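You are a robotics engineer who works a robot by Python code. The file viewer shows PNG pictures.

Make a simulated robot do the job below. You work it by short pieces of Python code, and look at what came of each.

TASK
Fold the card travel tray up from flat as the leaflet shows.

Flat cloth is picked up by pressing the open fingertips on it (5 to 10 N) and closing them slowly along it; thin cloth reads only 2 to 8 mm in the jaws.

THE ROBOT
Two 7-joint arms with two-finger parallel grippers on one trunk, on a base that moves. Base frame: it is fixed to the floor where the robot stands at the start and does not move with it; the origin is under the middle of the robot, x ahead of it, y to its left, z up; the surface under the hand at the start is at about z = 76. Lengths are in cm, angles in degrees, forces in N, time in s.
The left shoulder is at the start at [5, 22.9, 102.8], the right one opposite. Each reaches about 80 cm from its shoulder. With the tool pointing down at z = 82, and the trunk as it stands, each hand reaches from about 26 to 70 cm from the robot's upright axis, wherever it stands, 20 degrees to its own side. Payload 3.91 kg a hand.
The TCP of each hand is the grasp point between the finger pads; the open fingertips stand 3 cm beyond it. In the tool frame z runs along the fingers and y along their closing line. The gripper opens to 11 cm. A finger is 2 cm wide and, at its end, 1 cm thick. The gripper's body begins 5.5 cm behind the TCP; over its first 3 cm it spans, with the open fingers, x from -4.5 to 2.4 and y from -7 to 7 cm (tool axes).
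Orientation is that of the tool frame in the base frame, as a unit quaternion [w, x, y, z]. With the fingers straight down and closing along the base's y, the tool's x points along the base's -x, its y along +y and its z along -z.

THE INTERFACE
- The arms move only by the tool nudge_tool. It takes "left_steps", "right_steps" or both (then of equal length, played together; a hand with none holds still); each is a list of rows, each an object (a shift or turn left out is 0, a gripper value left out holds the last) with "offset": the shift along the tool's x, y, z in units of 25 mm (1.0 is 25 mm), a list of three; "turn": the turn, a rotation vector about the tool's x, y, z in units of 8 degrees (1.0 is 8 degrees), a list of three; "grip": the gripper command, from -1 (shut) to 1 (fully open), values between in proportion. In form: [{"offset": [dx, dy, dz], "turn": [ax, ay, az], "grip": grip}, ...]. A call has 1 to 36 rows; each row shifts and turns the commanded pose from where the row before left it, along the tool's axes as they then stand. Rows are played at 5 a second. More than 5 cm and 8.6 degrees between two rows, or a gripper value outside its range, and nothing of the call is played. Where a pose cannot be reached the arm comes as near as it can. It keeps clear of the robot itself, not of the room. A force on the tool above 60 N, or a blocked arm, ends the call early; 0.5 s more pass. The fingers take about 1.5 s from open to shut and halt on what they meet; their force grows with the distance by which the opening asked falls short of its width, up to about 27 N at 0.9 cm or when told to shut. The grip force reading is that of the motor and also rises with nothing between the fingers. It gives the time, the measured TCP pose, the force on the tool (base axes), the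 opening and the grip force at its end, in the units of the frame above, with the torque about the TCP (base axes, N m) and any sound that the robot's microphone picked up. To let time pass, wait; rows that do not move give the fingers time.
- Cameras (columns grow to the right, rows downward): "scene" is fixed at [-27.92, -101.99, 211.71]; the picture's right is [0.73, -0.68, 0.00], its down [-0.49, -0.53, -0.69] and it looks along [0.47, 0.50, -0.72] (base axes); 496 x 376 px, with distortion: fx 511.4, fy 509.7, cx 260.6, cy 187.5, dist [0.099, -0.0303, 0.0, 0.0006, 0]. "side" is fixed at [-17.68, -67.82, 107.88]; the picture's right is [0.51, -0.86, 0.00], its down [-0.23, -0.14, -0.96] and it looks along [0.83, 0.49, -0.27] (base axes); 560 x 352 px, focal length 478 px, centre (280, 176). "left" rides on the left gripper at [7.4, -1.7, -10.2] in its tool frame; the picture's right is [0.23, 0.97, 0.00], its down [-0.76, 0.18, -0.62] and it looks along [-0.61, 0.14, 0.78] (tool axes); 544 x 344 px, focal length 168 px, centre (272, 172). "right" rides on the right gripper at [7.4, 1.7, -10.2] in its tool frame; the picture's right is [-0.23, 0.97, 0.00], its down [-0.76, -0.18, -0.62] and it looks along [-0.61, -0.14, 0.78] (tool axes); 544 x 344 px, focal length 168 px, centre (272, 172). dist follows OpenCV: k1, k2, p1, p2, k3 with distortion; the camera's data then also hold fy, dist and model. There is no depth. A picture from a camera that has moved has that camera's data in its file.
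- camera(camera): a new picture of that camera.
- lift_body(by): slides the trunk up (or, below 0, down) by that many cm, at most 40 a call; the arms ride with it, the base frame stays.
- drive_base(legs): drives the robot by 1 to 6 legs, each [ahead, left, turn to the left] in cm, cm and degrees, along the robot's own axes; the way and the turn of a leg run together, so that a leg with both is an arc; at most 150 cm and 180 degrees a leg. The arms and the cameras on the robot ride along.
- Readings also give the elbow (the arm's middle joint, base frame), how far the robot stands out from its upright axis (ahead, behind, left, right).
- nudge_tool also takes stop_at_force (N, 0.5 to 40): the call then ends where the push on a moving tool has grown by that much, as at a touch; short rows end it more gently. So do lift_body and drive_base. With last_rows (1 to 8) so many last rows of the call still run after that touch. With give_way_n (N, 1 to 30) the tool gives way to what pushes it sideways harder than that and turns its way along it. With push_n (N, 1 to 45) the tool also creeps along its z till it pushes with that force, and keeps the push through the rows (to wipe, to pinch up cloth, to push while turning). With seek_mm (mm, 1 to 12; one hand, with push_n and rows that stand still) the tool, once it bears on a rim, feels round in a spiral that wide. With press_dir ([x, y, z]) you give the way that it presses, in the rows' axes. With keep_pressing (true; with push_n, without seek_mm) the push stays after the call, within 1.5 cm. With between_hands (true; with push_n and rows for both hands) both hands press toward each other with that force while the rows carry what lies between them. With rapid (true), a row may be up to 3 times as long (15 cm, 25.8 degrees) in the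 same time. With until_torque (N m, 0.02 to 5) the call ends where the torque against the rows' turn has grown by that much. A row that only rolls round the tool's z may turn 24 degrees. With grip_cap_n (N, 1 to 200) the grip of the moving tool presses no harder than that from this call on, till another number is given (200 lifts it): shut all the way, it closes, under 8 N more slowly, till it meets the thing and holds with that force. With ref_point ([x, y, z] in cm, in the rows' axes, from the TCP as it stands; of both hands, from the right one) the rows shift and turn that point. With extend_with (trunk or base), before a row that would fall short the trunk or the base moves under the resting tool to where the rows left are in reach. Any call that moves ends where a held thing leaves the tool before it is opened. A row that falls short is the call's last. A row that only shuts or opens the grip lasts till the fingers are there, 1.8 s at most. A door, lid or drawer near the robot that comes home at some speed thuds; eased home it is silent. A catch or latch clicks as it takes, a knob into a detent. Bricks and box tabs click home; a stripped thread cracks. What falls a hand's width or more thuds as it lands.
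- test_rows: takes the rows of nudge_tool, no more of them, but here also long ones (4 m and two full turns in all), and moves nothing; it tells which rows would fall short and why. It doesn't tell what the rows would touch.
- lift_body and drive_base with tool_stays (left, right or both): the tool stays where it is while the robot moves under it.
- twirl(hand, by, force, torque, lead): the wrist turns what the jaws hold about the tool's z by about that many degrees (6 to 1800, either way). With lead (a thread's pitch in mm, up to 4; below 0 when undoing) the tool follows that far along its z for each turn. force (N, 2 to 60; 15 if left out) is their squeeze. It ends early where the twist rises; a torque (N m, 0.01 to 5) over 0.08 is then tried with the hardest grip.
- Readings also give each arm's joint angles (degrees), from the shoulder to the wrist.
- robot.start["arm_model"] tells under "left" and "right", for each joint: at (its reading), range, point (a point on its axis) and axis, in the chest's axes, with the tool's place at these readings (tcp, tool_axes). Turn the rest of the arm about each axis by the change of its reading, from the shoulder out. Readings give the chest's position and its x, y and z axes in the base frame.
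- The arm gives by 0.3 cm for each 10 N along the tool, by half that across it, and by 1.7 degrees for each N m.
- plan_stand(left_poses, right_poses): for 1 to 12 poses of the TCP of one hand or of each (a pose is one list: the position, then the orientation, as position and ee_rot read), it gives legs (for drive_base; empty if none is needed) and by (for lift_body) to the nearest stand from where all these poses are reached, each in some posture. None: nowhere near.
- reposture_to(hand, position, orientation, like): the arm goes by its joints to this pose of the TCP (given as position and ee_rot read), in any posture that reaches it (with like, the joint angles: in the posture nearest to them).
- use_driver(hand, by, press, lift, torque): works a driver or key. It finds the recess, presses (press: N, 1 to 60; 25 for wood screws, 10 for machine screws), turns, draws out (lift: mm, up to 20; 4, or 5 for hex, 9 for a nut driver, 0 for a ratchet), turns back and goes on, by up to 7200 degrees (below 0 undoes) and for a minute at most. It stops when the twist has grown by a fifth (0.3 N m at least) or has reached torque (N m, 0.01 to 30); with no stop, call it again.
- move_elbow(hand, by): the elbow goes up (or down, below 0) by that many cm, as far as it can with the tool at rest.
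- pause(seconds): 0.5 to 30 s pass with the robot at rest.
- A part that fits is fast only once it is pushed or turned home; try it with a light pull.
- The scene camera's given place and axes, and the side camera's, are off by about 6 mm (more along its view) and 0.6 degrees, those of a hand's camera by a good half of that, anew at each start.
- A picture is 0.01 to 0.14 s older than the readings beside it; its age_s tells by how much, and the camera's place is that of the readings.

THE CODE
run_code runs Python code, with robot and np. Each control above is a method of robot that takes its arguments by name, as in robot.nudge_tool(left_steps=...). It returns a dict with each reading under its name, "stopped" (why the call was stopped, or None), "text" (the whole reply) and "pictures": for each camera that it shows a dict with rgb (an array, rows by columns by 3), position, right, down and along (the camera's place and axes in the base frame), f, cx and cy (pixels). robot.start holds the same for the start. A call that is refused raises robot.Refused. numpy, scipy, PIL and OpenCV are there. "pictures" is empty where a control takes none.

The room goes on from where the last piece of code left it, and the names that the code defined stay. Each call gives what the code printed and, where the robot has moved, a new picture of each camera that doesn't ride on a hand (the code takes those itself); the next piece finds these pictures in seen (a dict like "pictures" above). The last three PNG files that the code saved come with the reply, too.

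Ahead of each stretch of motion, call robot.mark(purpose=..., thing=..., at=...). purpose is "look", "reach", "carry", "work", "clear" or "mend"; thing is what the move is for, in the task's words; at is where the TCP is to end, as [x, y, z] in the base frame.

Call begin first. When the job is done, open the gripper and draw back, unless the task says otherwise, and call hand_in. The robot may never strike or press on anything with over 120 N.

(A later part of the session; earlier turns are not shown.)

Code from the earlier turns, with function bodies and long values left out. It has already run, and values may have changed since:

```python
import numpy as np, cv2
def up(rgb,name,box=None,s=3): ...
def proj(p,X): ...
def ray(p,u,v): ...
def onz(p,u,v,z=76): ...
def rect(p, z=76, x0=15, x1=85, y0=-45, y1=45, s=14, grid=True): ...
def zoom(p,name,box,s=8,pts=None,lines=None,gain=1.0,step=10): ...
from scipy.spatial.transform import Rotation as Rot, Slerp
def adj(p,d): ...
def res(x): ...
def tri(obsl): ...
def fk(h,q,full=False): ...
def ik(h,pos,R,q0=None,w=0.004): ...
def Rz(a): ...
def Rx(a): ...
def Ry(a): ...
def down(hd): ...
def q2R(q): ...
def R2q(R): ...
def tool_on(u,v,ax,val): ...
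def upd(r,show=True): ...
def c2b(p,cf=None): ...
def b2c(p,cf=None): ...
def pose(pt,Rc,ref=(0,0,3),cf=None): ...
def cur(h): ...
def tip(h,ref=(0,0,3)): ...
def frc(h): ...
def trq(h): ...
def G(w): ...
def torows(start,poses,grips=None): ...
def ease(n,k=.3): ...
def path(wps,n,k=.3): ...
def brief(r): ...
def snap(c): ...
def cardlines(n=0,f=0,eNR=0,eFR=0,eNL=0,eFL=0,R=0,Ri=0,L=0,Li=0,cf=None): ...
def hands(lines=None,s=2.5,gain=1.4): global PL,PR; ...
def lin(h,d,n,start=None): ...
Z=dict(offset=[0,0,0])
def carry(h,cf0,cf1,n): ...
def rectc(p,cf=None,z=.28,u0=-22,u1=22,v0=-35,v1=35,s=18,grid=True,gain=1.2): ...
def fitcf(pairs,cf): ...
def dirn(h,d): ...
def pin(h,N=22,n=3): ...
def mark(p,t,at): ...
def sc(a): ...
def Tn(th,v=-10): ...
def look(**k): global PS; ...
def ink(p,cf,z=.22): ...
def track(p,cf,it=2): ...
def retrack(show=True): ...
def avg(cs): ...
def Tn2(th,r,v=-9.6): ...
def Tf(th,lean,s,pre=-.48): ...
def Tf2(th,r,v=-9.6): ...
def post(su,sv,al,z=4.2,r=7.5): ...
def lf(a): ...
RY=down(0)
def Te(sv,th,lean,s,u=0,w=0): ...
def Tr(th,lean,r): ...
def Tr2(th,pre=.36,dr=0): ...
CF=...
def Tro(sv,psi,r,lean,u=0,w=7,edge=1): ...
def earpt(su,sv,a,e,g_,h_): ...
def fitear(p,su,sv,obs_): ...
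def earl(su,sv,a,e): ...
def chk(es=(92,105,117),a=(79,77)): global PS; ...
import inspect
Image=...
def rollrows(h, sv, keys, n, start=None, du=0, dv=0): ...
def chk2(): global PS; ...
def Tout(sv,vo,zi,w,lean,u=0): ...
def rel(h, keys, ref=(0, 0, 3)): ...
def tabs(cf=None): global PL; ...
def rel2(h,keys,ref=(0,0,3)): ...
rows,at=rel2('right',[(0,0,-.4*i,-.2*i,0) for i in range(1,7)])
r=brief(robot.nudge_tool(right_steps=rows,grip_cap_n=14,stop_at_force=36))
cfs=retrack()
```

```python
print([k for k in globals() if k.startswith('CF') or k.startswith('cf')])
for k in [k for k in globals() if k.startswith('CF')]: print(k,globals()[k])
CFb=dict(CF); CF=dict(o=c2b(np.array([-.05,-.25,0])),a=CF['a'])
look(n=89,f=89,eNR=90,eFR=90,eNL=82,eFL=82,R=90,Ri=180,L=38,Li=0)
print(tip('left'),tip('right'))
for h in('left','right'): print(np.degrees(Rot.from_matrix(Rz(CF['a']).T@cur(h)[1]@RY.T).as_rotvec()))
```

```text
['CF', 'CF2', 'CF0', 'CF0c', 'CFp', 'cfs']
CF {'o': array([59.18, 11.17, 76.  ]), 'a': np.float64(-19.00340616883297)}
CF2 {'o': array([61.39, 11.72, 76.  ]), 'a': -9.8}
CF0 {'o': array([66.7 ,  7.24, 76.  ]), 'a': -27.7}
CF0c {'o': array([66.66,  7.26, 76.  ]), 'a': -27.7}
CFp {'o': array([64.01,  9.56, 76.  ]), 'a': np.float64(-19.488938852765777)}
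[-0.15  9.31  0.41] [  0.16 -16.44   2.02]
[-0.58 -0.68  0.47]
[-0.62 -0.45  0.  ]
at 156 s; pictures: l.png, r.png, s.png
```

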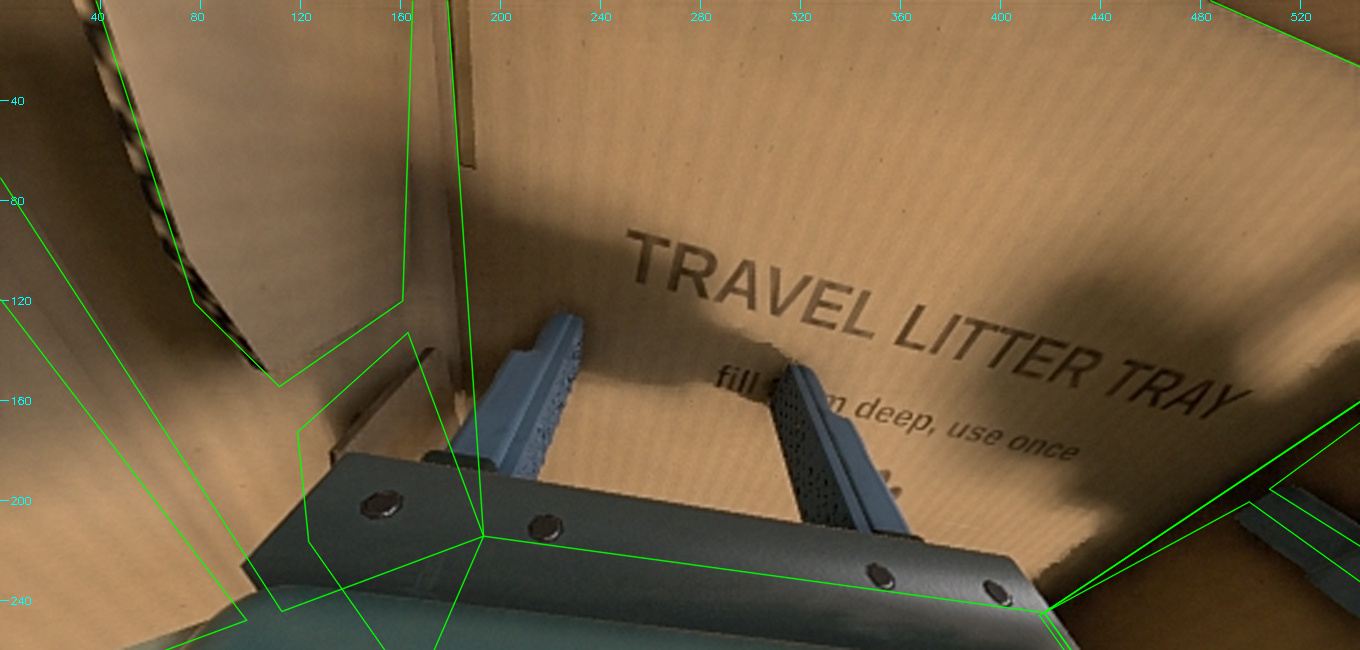

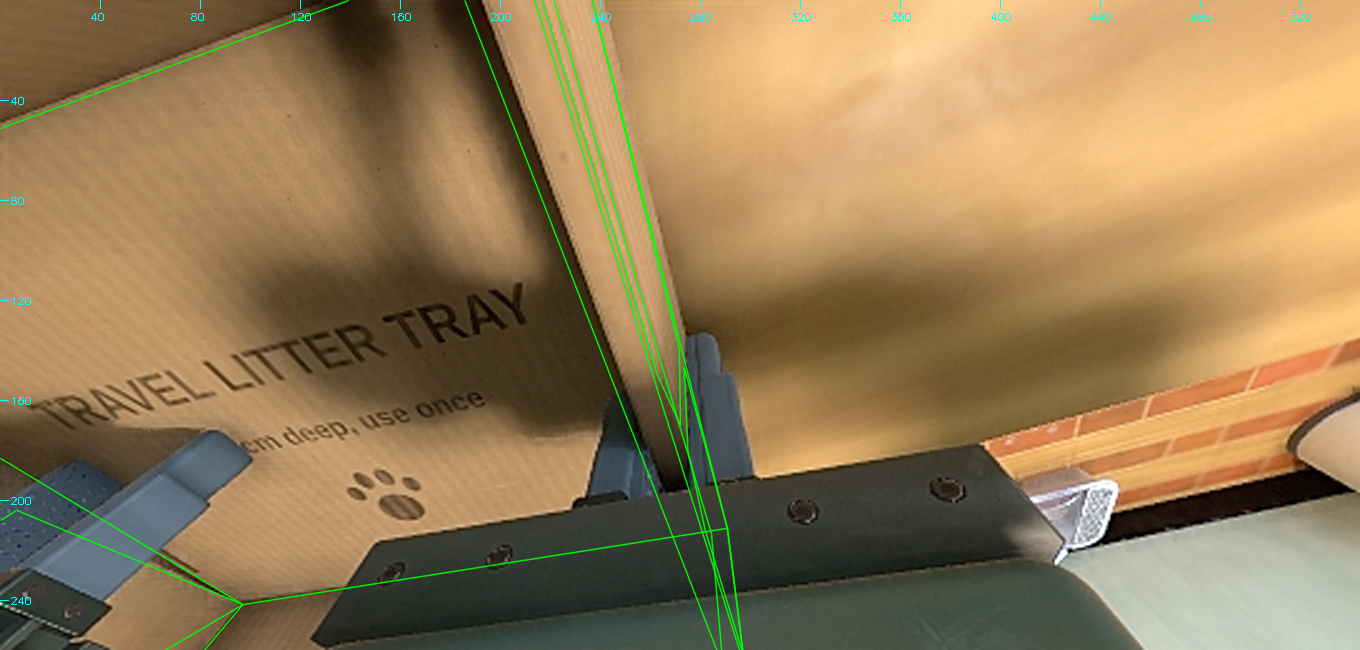

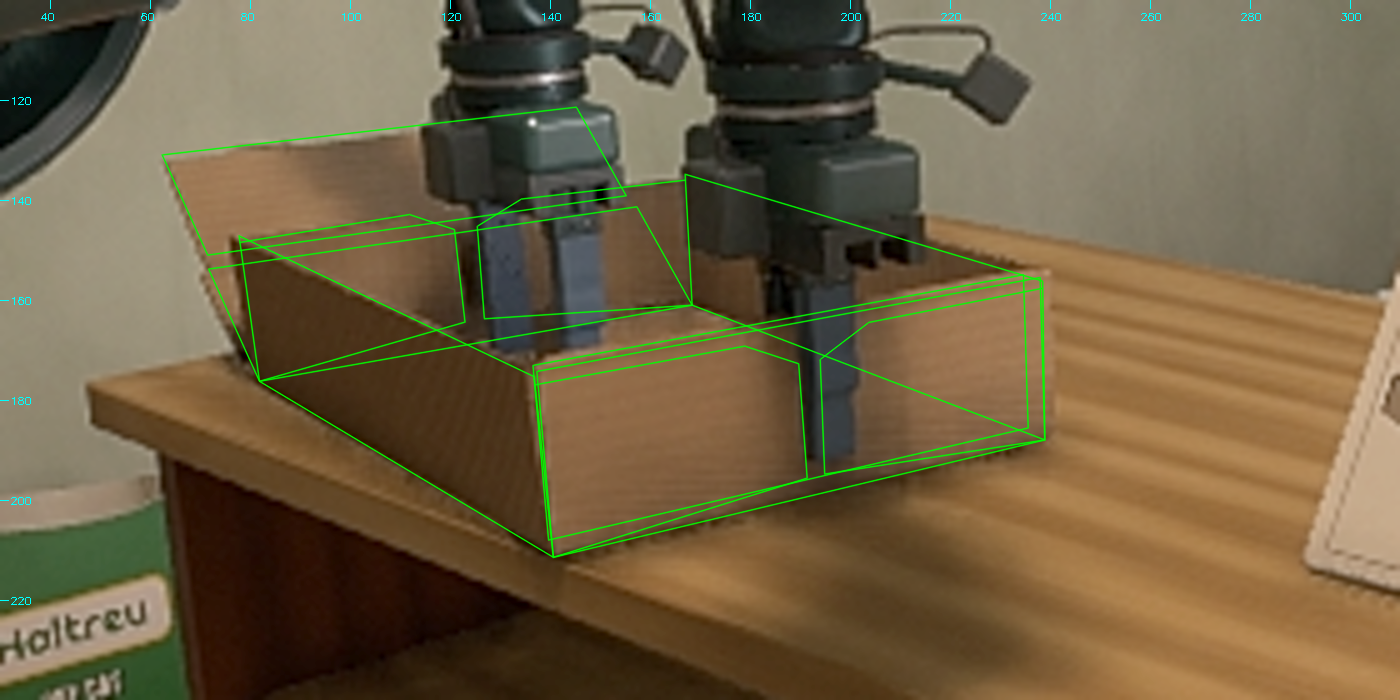

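```python
PC=snap('scene')
from scipy.optimize import least_squares
def back(p,uv,z): 
    s=least_squares(lambda x:(proj(p,np.array([[x[0],x[1],z]]))[0]-uv),[80,50]); return np.r_[s.x,z]
for uv in[(215,82),(330,36),(60,150)]: print(back(PC,np.array(uv,float),0).round(0),b2c(back(PC,np.array(uv,float),0)).round(0))
zoom(PC,'c.png',(40,0,400,240),3.5,step=20)
WL=6.2
def Troll(sv,psi,r,lean,w,u=0,b=0,dv=0):
    s_,c_=sc(psi); off=.5+.5*abs(np.cos(np.radians(psi+lean)))
    p=np.array([u,sv*(16.45+dv),7.45])+r*np.array([0,-sv*s_,c_])+off*np.array([0,sv*c_,s_])
    return pose(p,Ry(b)@Rx(-sv*lean)@RY,(0,sv*(w/2+.5),3))
def sh(P,d): return (P[0]+Rz(CF['a'])@np.array(d,float),P[1])
p0,R0=cur('left'); st=(p0-np.array([0,0,.9]),Rz(CF['a'])@RY)
B=Te(1,38,18,1.9,w=WL)
wps=[st,pose((0,10.0,6),RY),pose((0,14,10.8),Rx(-3)@RY),pose((0,23,13.2),Rx(-9)@RY),pose((0,31.5,12.3),Rx(-15)@RY),sh(B,(0,1.9,2.4)),sh(B,(0,.9,0))]
ps=path(wps,14)
for i,(p,R) in enumerate(ps):
    print(i,b2c(p+R@np.array([0,4.5,3])),b2c(p+R@np.array([0,-4.5,3])))
rowsL=torows(st,ps,{5:WL})
print(robot.test_rows(left_steps=rowsL)['text'])
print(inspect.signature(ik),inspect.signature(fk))
```

```text
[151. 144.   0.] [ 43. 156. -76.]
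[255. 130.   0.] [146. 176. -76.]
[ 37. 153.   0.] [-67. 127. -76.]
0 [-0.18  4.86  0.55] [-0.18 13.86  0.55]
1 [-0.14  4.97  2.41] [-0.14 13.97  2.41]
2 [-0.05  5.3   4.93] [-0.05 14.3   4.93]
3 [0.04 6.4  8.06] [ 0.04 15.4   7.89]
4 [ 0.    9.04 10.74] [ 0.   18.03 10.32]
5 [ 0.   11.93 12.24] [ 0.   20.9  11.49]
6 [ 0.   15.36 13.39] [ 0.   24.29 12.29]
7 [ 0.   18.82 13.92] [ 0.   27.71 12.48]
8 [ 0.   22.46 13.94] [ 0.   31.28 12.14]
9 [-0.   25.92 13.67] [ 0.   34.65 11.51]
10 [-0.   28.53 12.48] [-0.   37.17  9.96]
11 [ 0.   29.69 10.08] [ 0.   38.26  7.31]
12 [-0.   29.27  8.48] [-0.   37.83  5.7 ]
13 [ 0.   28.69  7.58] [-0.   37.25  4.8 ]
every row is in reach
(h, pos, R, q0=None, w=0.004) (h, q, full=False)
at 156 s; pictures: scene, side, c.png
```

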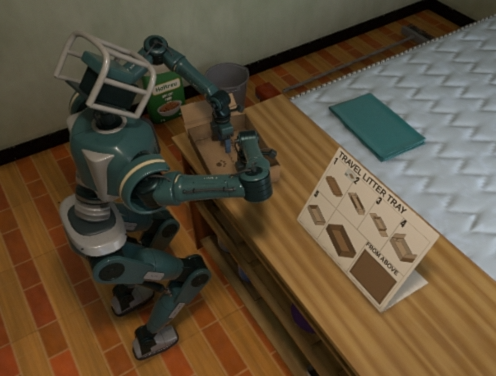

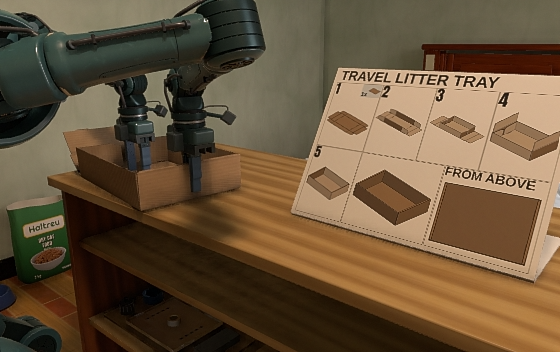

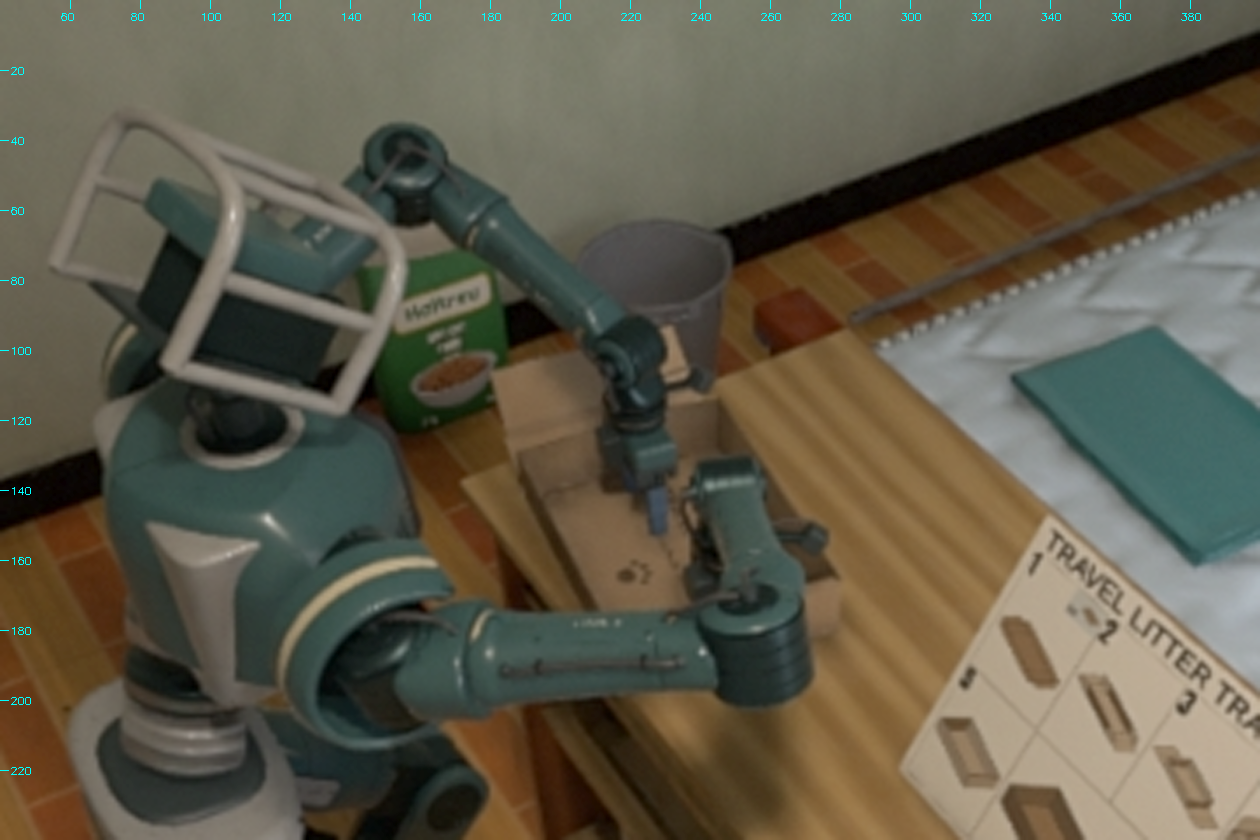

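```python
rowsR=lin('right',(0,0,-.6),2)+[Z]*(len(rowsL)-2)
mark('reach','left end wall',ps[-1][0])
r=brief(robot.nudge_tool(left_steps=rowsL,right_steps=rowsR,grip_cap_n=200))
print(r['right_grasp_force'],tip('left',(0,WL/2+1,3)),b2c(ps[-1][0])-b2c(cur('left')[0]))
look(n=89,f=89,eNR=90,eFR=90,eNL=82,eFL=82,R=90,Ri=180,L=38,Li=0); cfs=retrack()
```

```text
clock: 159.2|left joints allow a turn about the tool's z of: [180.0, -170.0]|right joints allow a turn about the tool's z of: [90.0, -250.0]|stops so far: 2, the hardest at 77 N stopped: None
  left tip [-0.45 33.15  5.93] F [-0.25 -0.19  0.8 ] T [-0.03  0.01 -0.01] open 6.21 elb [-30.  46.  31.] q [ 106   61 -112   86  -64   77   12]
  right tip [  0.05 -16.43   1.58] F [-0.82 -0.7   0.1 ] T [ 0.1  -0.1   0.04] open 0.92 elb [ -9. -44.  33.] q [ 105   43 -115  114  -85   73   77]
27.1 [-0.43 29.25  7.2 ] [ 0.49 -0.18  0.27]
track [-0.14 -0.12  0.  ] 0.56 q 0.67
track [-0.07  0.18  0.  ] -0.05 q 0.88
at 159 s; pictures: scene, side, l.png, r.png, s.png
```

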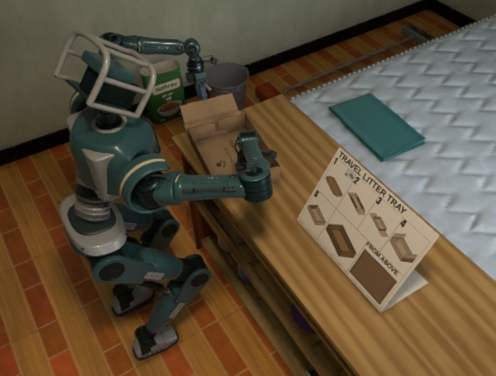

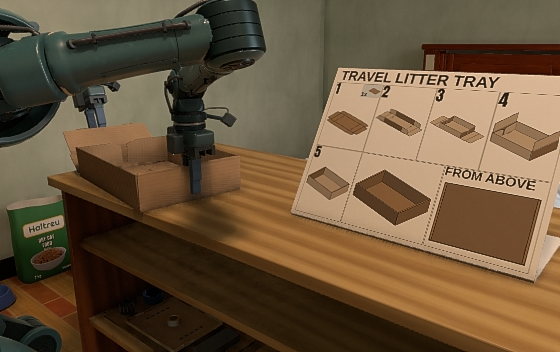

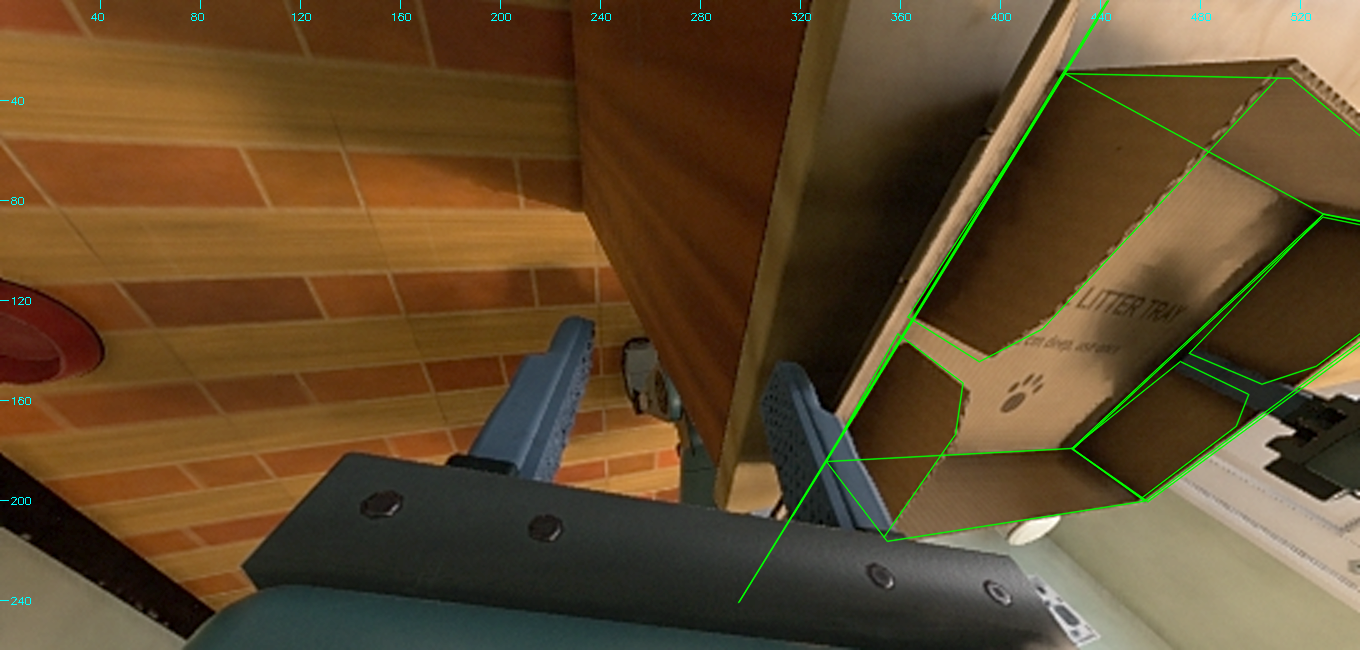

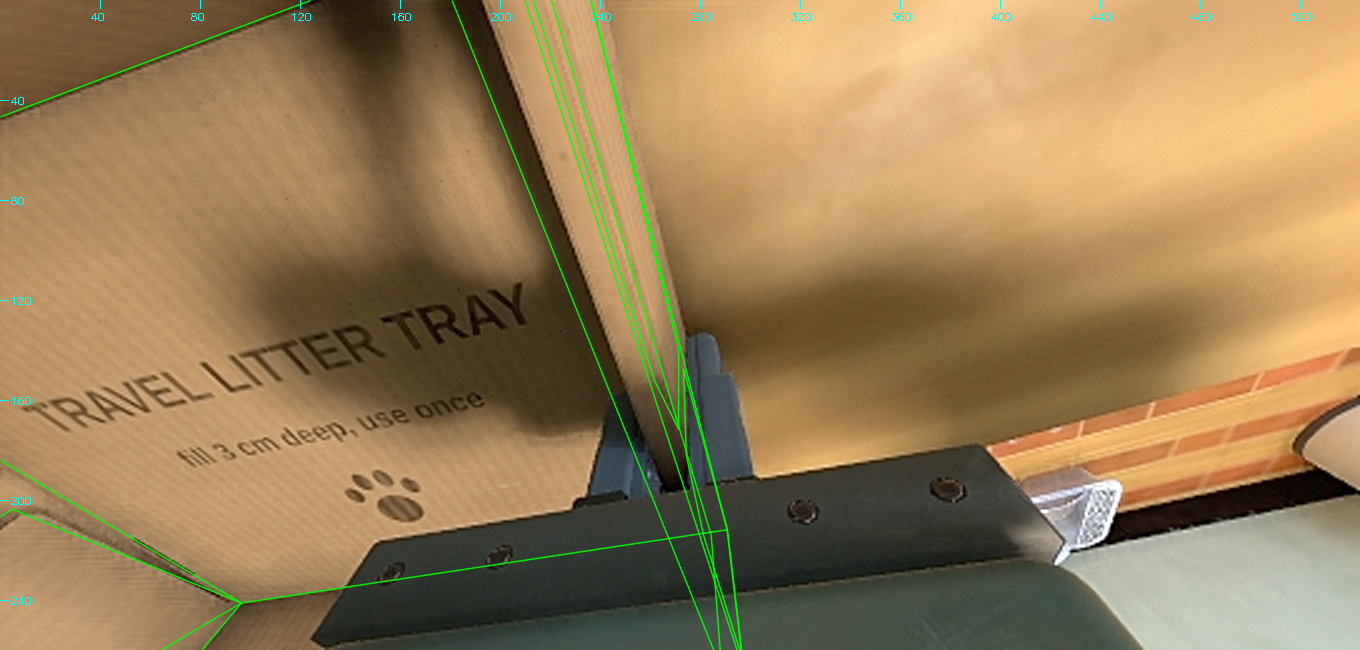

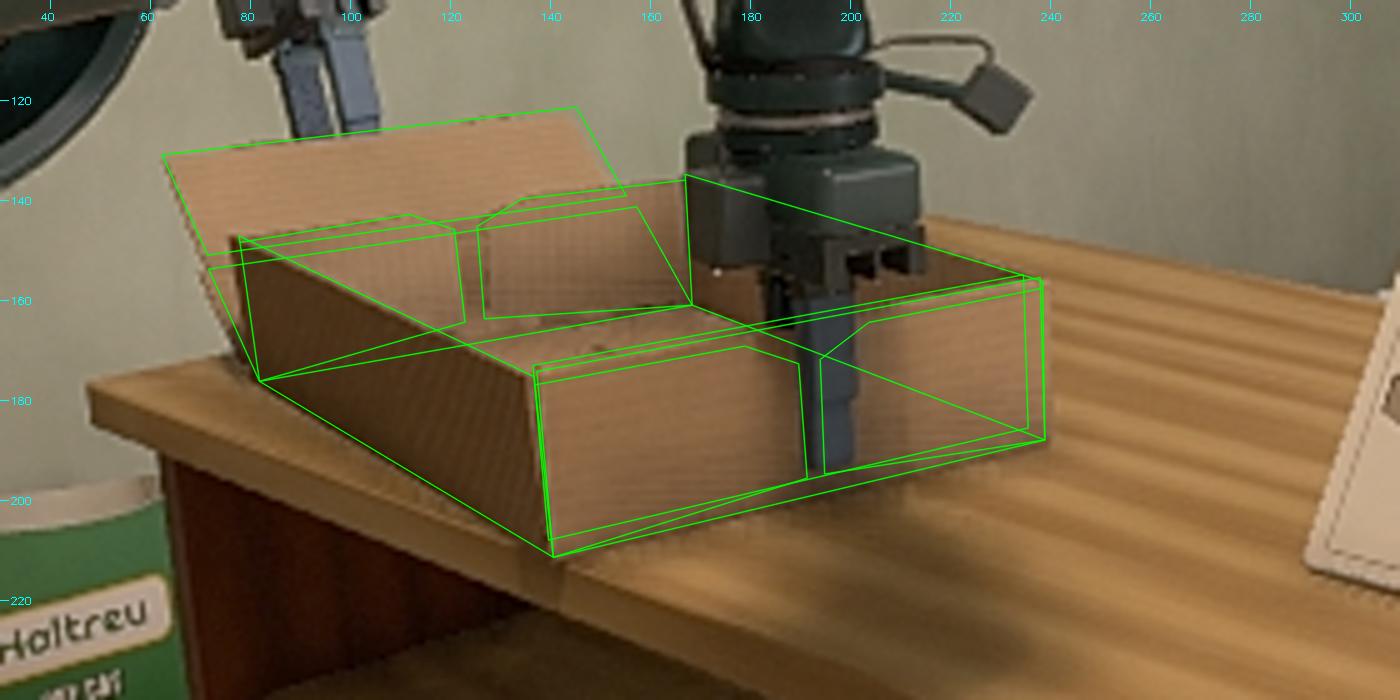

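```python
st=cur('left')
wps=[st]+[Te(1,th,18,s,w=WL) for th,s in((42,2.2),(52,2.2),(62,2.3),(72,2.5),(82,2.8))]+[Troll(1,psi,r_,ln,WL,dv=.15) for psi,r_,ln in((0,4.5,18),(20,4.5,18),(40,4.5,17.5),(60,4.5,16.5),(80,4.55,15))]
ps=path(wps,20,k=.2)
for i,(p,R) in enumerate(ps):
    print(i,b2c(p+R@np.array([0,WL/2+1,3])),b2c(p+R@np.array([0,-WL/2,3])))
rowsL=torows(st,ps)
t=robot.test_rows(left_steps=rowsL)['text']; print(t)
if t.startswith('every row'):
    mark('work','left end wall',ps[-1][0])
    r=brief(robot.nudge_tool(left_steps=rowsL,right_steps=lin('right',(0,0,-.2),1)+[Z]*(len(rowsL)-1)))
    print(tip('left',(0,WL/2,3)),b2c(ps[-1][0])-b2c(cur('left')[0]))
    cmdL=ps[-1]
    look(n=89,f=89,eNR=90,eFR=90,eNL=90,eFL=90,R=90,Ri=180,L=90,Li=80); cfs=retrack()
```

```text
0 [-0.33 28.94  7.29] [-0.37 35.78  5.06]
1 [-0.19 28.36  7.5 ] [-0.21 35.2   5.27]
2 [-0.03 27.57  7.89] [-0.03 34.42  5.67]
3 [ 0.06 26.69  8.61] [ 0.06 33.54  6.39]
4 [ 0.01 25.85  9.5 ] [ 0.01 32.7   7.28]
5 [ 0.   24.92 10.22] [ 0.   31.77  8.  ]
6 [-0.   23.9  10.85] [-0.   30.75  8.62]
7 [-0.   22.83 11.35] [-0.   29.68  9.12]
8 [ 0.   21.72 11.78] [-0.   28.56  9.56]
9 [ 0.   20.57 12.04] [ 0.   27.42  9.81]
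10 [ 0.   19.39 12.18] [ 0.   26.24  9.96]
11 [-0.   18.2  12.19] [-0.   25.05  9.96]
12 [-0.   17.02 12.1 ] [-0.   23.87  9.88]
13 [ 0.   15.83 12.13] [ 0.   22.68  9.91]
14 [ 0.   14.68 11.96] [ 0.   21.53  9.77]
15 [ 0.   13.62 11.41] [ 0.   20.49  9.27]
16 [ 0.   12.71 10.59] [ 0.   19.61  8.52]
17 [ 0.   12.17  9.82] [ 0.   19.09  7.85]
18 [ 0.   11.87  9.23] [ 0.   18.81  7.33]
19 [ 0.   11.73  8.9 ] [ 0.   18.69  7.04]
every row is in reach
clock: 163.5|left joints allow a turn about the tool's z of: [210.0, -150.0]|right joints allow a turn about the tool's z of: [90.0, -250.0]|stops so far: 2, the hardest at 77 N stopped: None
  left tip [ 0.05 15.74  8.05] F [-1.77  2.99  3.2 ] T [-0.08  0.04 -0.02] open 6.19 elb [-23.  40.  34.] q [ 108   43 -110  100  -66   70   41]
  right tip [  0.12 -16.46   1.7 ] F [ 1.07 -3.12  3.9 ] T [ 0.02 -0.24  0.01] open 0.92 elb [ -8. -44.  32.] q [ 105   43 -115  114  -86   73   77]
[ 0.05 12.75  8.86] [-0.05 -0.06 -0.21]
track [-0.03 -0.02  0.  ] 0.44 q 0.56
track [ 0.06 -0.18  0.  ] -0.04 q 0.81
at 164 s; pictures: scene, side, l.png, r.png, s.png
```

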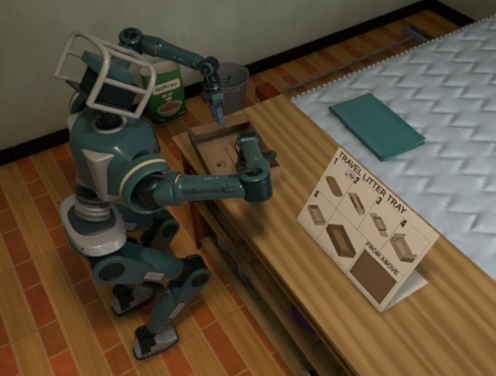

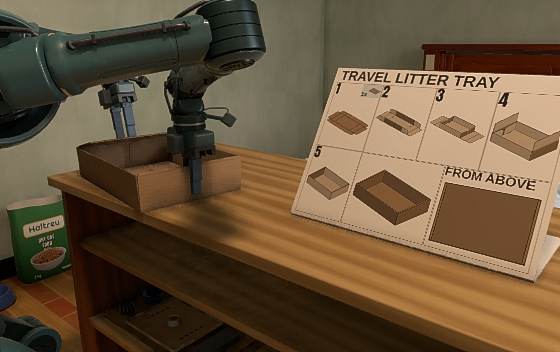

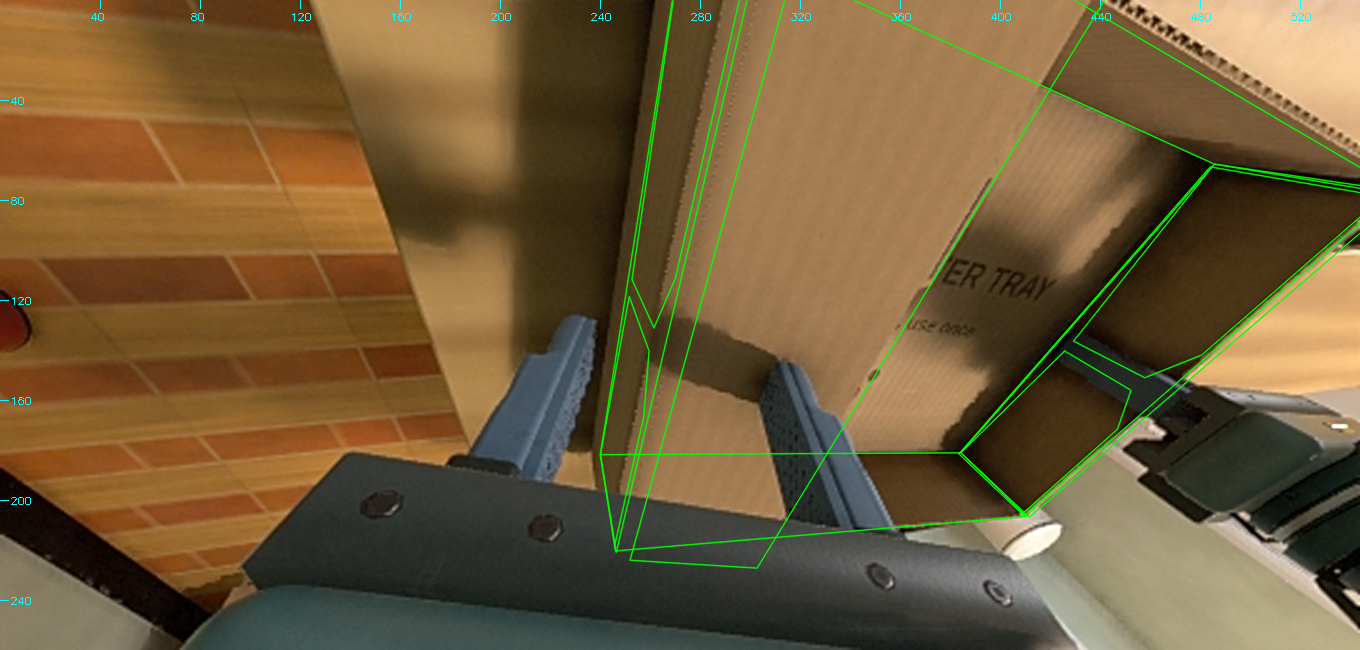

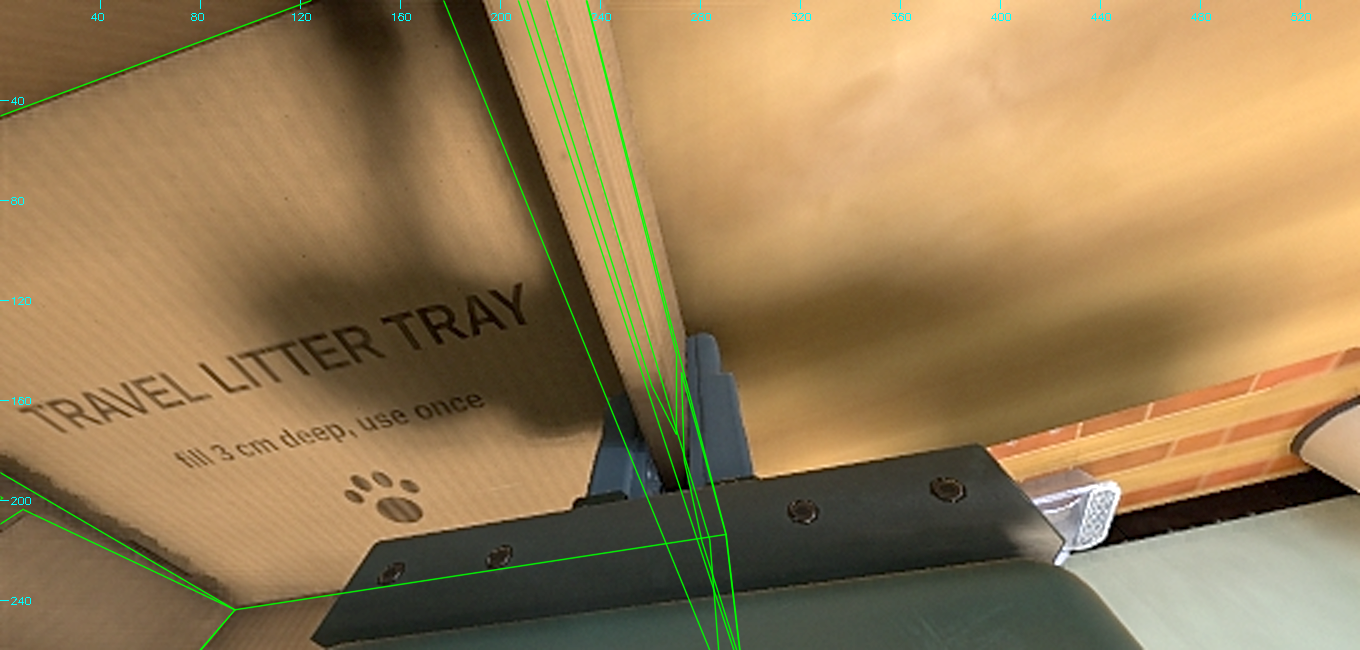

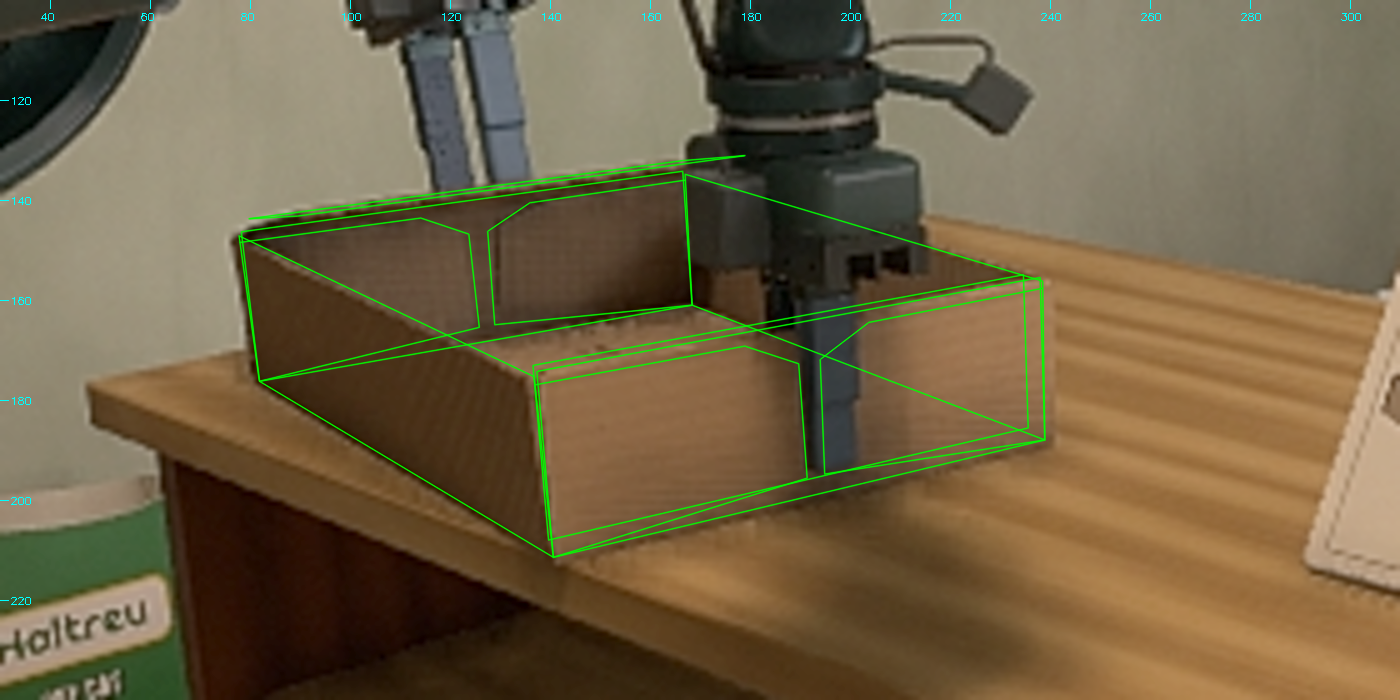

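```python
def Tout(sv,vo,zi,w,lean,b=0,u=0):
    return pose((u,sv*vo,zi-w*np.sin(np.radians(lean))),Ry(b)@Rx(-sv*lean)@RY,(0,-sv*w/2,3))
K=[(18.25,7.95,5.85,13.5,-.7),(17.85,7.2,5.5,12,-1.5),(17.5,6.4,5.15,10.3,-2.4),(17.3,5.6,4.8,8.7,-3.3),(17.25,4.9,4.4,7.2,-4.2),(17.25,4.25,4.0,5.7,-5.1),(17.22,3.65,3.6,4.2,-6),(17.2,3.1,3.25,2.8,-6.9),(17.15,2.65,2.9,1.6,-7.6),(17.1,2.3,2.55,.7,-8)]
ps=[Tout(1,*k) for k in K]
grips={i:K[i][2] for i in range(len(K))}
rows=torows(cmdL,ps,grips)
mark('work','left inner wall',ps[-1][0])
r=brief(robot.nudge_tool(left_steps=rows,stop_at_force=22))
print(r['left_grasp_force'])
if not r['stopped']:
    cmdL=ps[-1]
    K2=[(17.02,2.6,2.1,.7,-8),(17.0,2.7,1.9,.8,-7.5),(17.0,2.7,1.65,.9,-6),(16.98,2.7,1.4,1,-4.4),(16.96,2.7,1.2,.9,-2.8),(16.95,2.7,1.0,.7,-1.2),(16.95,2.7,.9,.5,0)]
    ps=[Tout(1,*k) for k in K2]; rows=torows(cmdL,ps,{0:0})
    mark('work','left inner wall tabs',ps[-1][0])
    r=brief(robot.nudge_tool(left_steps=rows)); cmdL=ps[-1]
    print(r['left_grasp_force'])
hands(); PS=snap('side'); zoom(PS,'s.png',(50,110,270,230),6,step=20,gain=1.3);
```

```text
clock: 166.4|left joints allow a turn about the tool's z of: [230.0, -110.0]|stops so far: 2, the hardest at 77 N stopped: None
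  left tip [ 0.06 15.65  2.77] F [0.96 2.13 7.  ] T [ 0.06 -0.04  0.03] open 2.66 elb [-21.  38.  35.] q [ 110   37 -120  108  -87   64   58]
  right tip [  0.1  -16.41   1.57] F [ 1.02 -1.13  4.8 ] T [-0.   -0.18 -0.02] open 0.92 elb [ -8. -44.  33.] q [ 105   43 -115  114  -86   73   77]
4.3
clock: 168.0|left joints allow a turn about the tool's z of: [220.0, -130.0]|stops so far: 2, the hardest at 77 N stopped: None
  left tip [ 0.1  16.35  2.77] F [-0.38 -2.88  1.5 ] T [-0.43 -0.44  0.01] open 1.92 elb [-19.  38.  34.] q [ 108   36 -118  101  -78   69   51]
  right tip [  0.02 -16.22   1.62] F [-0.18  2.69  3.9 ] T [ 0.15 -0.21 -0.09] open 0.92 elb [ -8. -44.  33.] q [ 105   43 -115  114  -86   72   77]
23.5
at 168 s; pictures: scene, side, l.png, r.png, s.png
```

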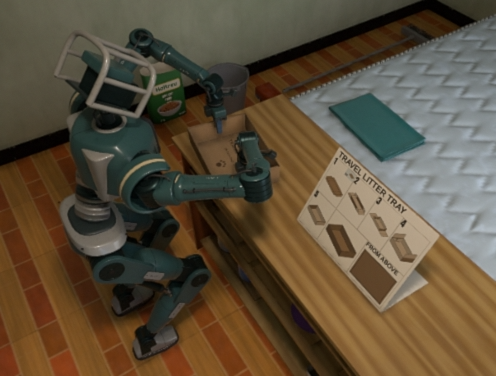

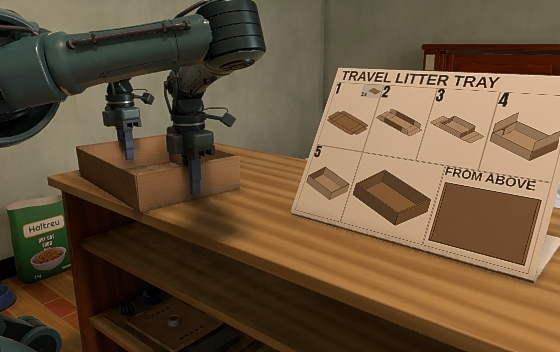

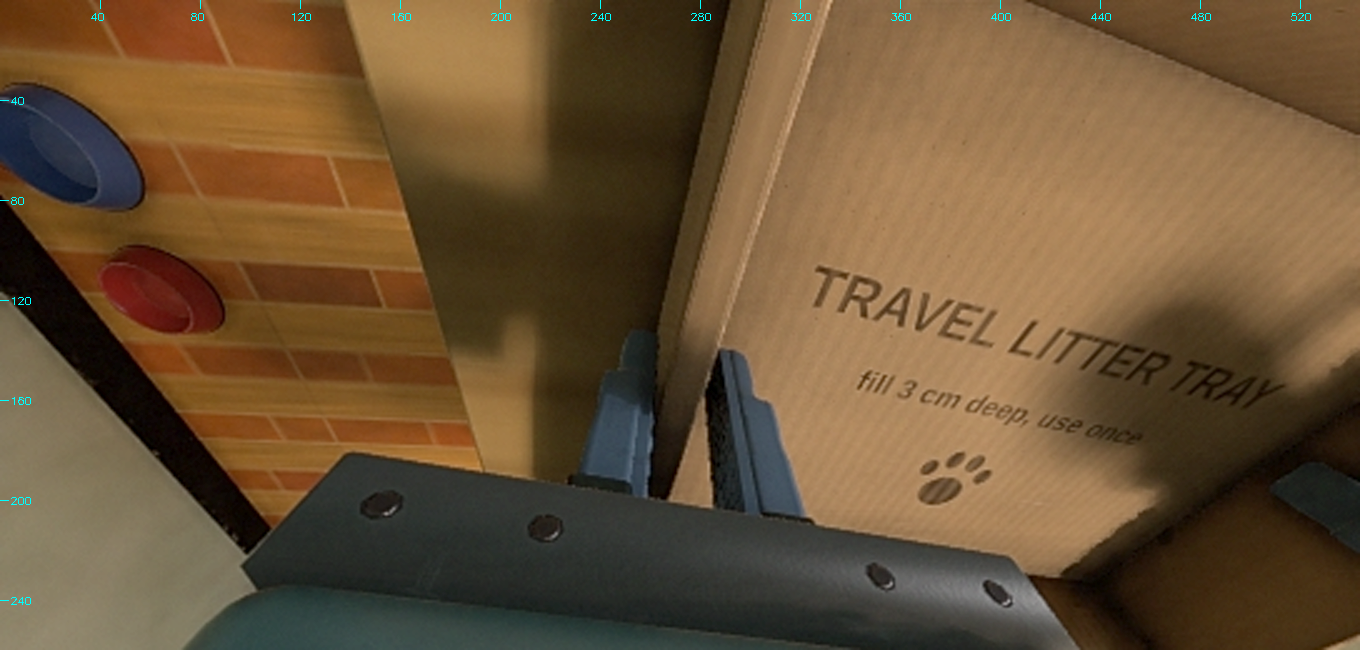

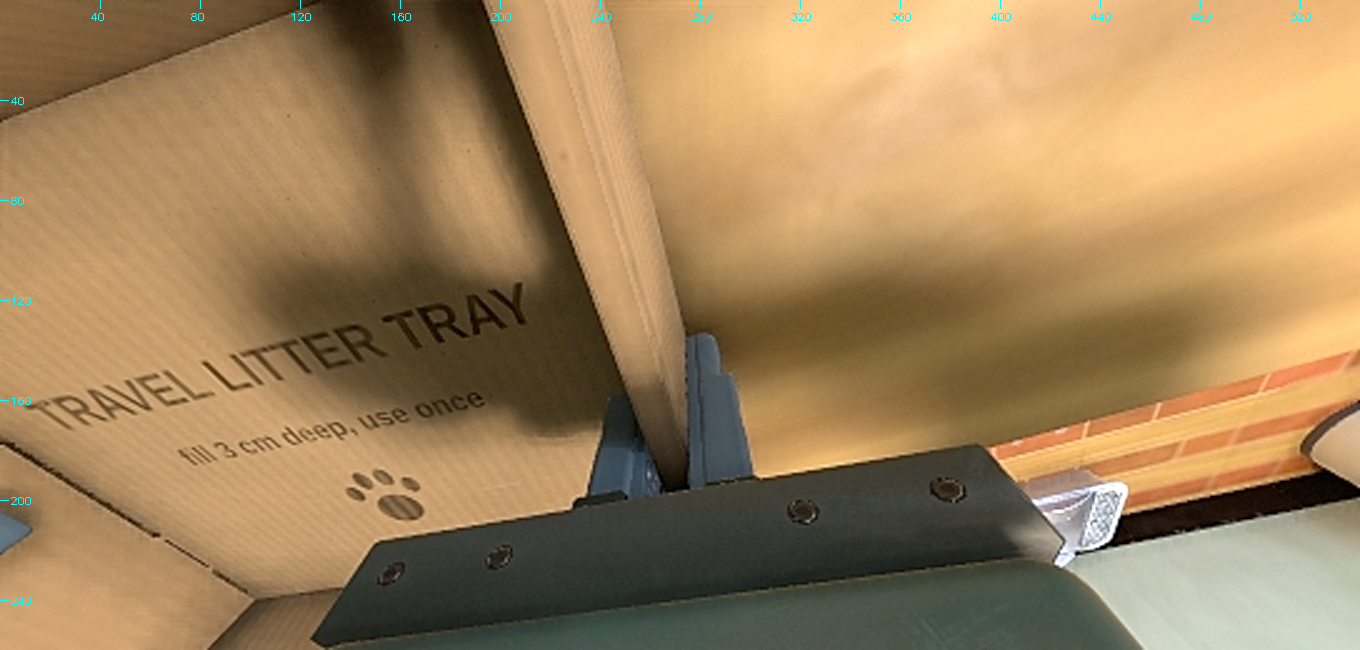

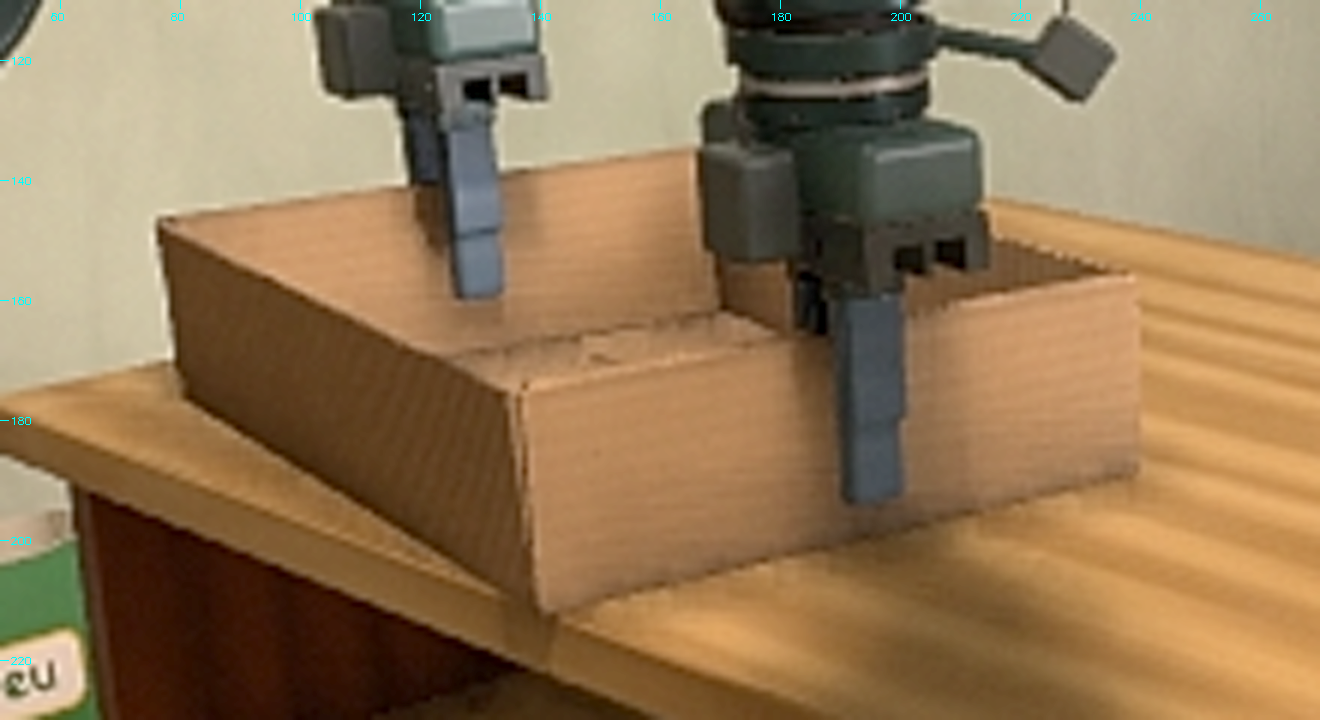

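```python
rows,at=rel2('left',[(0,.05,.05,-1.2,.5),(0,.1,.1,-2.4,2),(0,.15,.1,-3.0,4.5),(0,.2,.1,-2.8,7),(0,.25,.1,-2.2,5.2),(0,.25,.05,-1.4,2.6),(0,.25,0,-.7,0)])
mark('work','left inner wall tabs',at)
r=brief(robot.nudge_tool(left_steps=rows)); print(r['left_grasp_force'])
if not r['stopped'] and r['left_opening']<1.0:
    rows,at=rel2('left',[(0,0,-.4*i,.2*i,0) for i in range(1,7)])
    mark('work','left inner wall tabs',at)
    r=brief(robot.nudge_tool(left_steps=rows,grip_cap_n=14,stop_at_force=36)); print(r['left_grasp_force'])
hands(); PS=snap('side'); zoom(PS,'s.png',(50,110,270,230),6,step=20,gain=1.3); cfs=retrack()
```

```text
clock: 169.9|left joints allow a turn about the tool's z of: [220.0, -130.0]|stops so far: 2, the hardest at 77 N stopped: None
  left tip [ 0.08 16.5   2.9 ] F [ 0.57 -3.19  4.1 ] T [-0.17  0.26  0.08] open 1.4 elb [-20.  38.  34.] q [ 108   36 -117  100  -76   71   49]
  right tip [  0.03 -16.18   1.61] F [0.42 2.79 3.8 ] T [ 0.15 -0.17  0.02] open 0.92 elb [ -8. -44.  33.] q [ 105   43 -115  114  -86   72   77]
21.7
track [-0.19  0.14  0.  ] -0.04 q 0.96
track [-0.04  0.01  0.  ] 0.08 q 0.82
at 170 s; pictures: scene, side, l.png, r.png, s.png
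```

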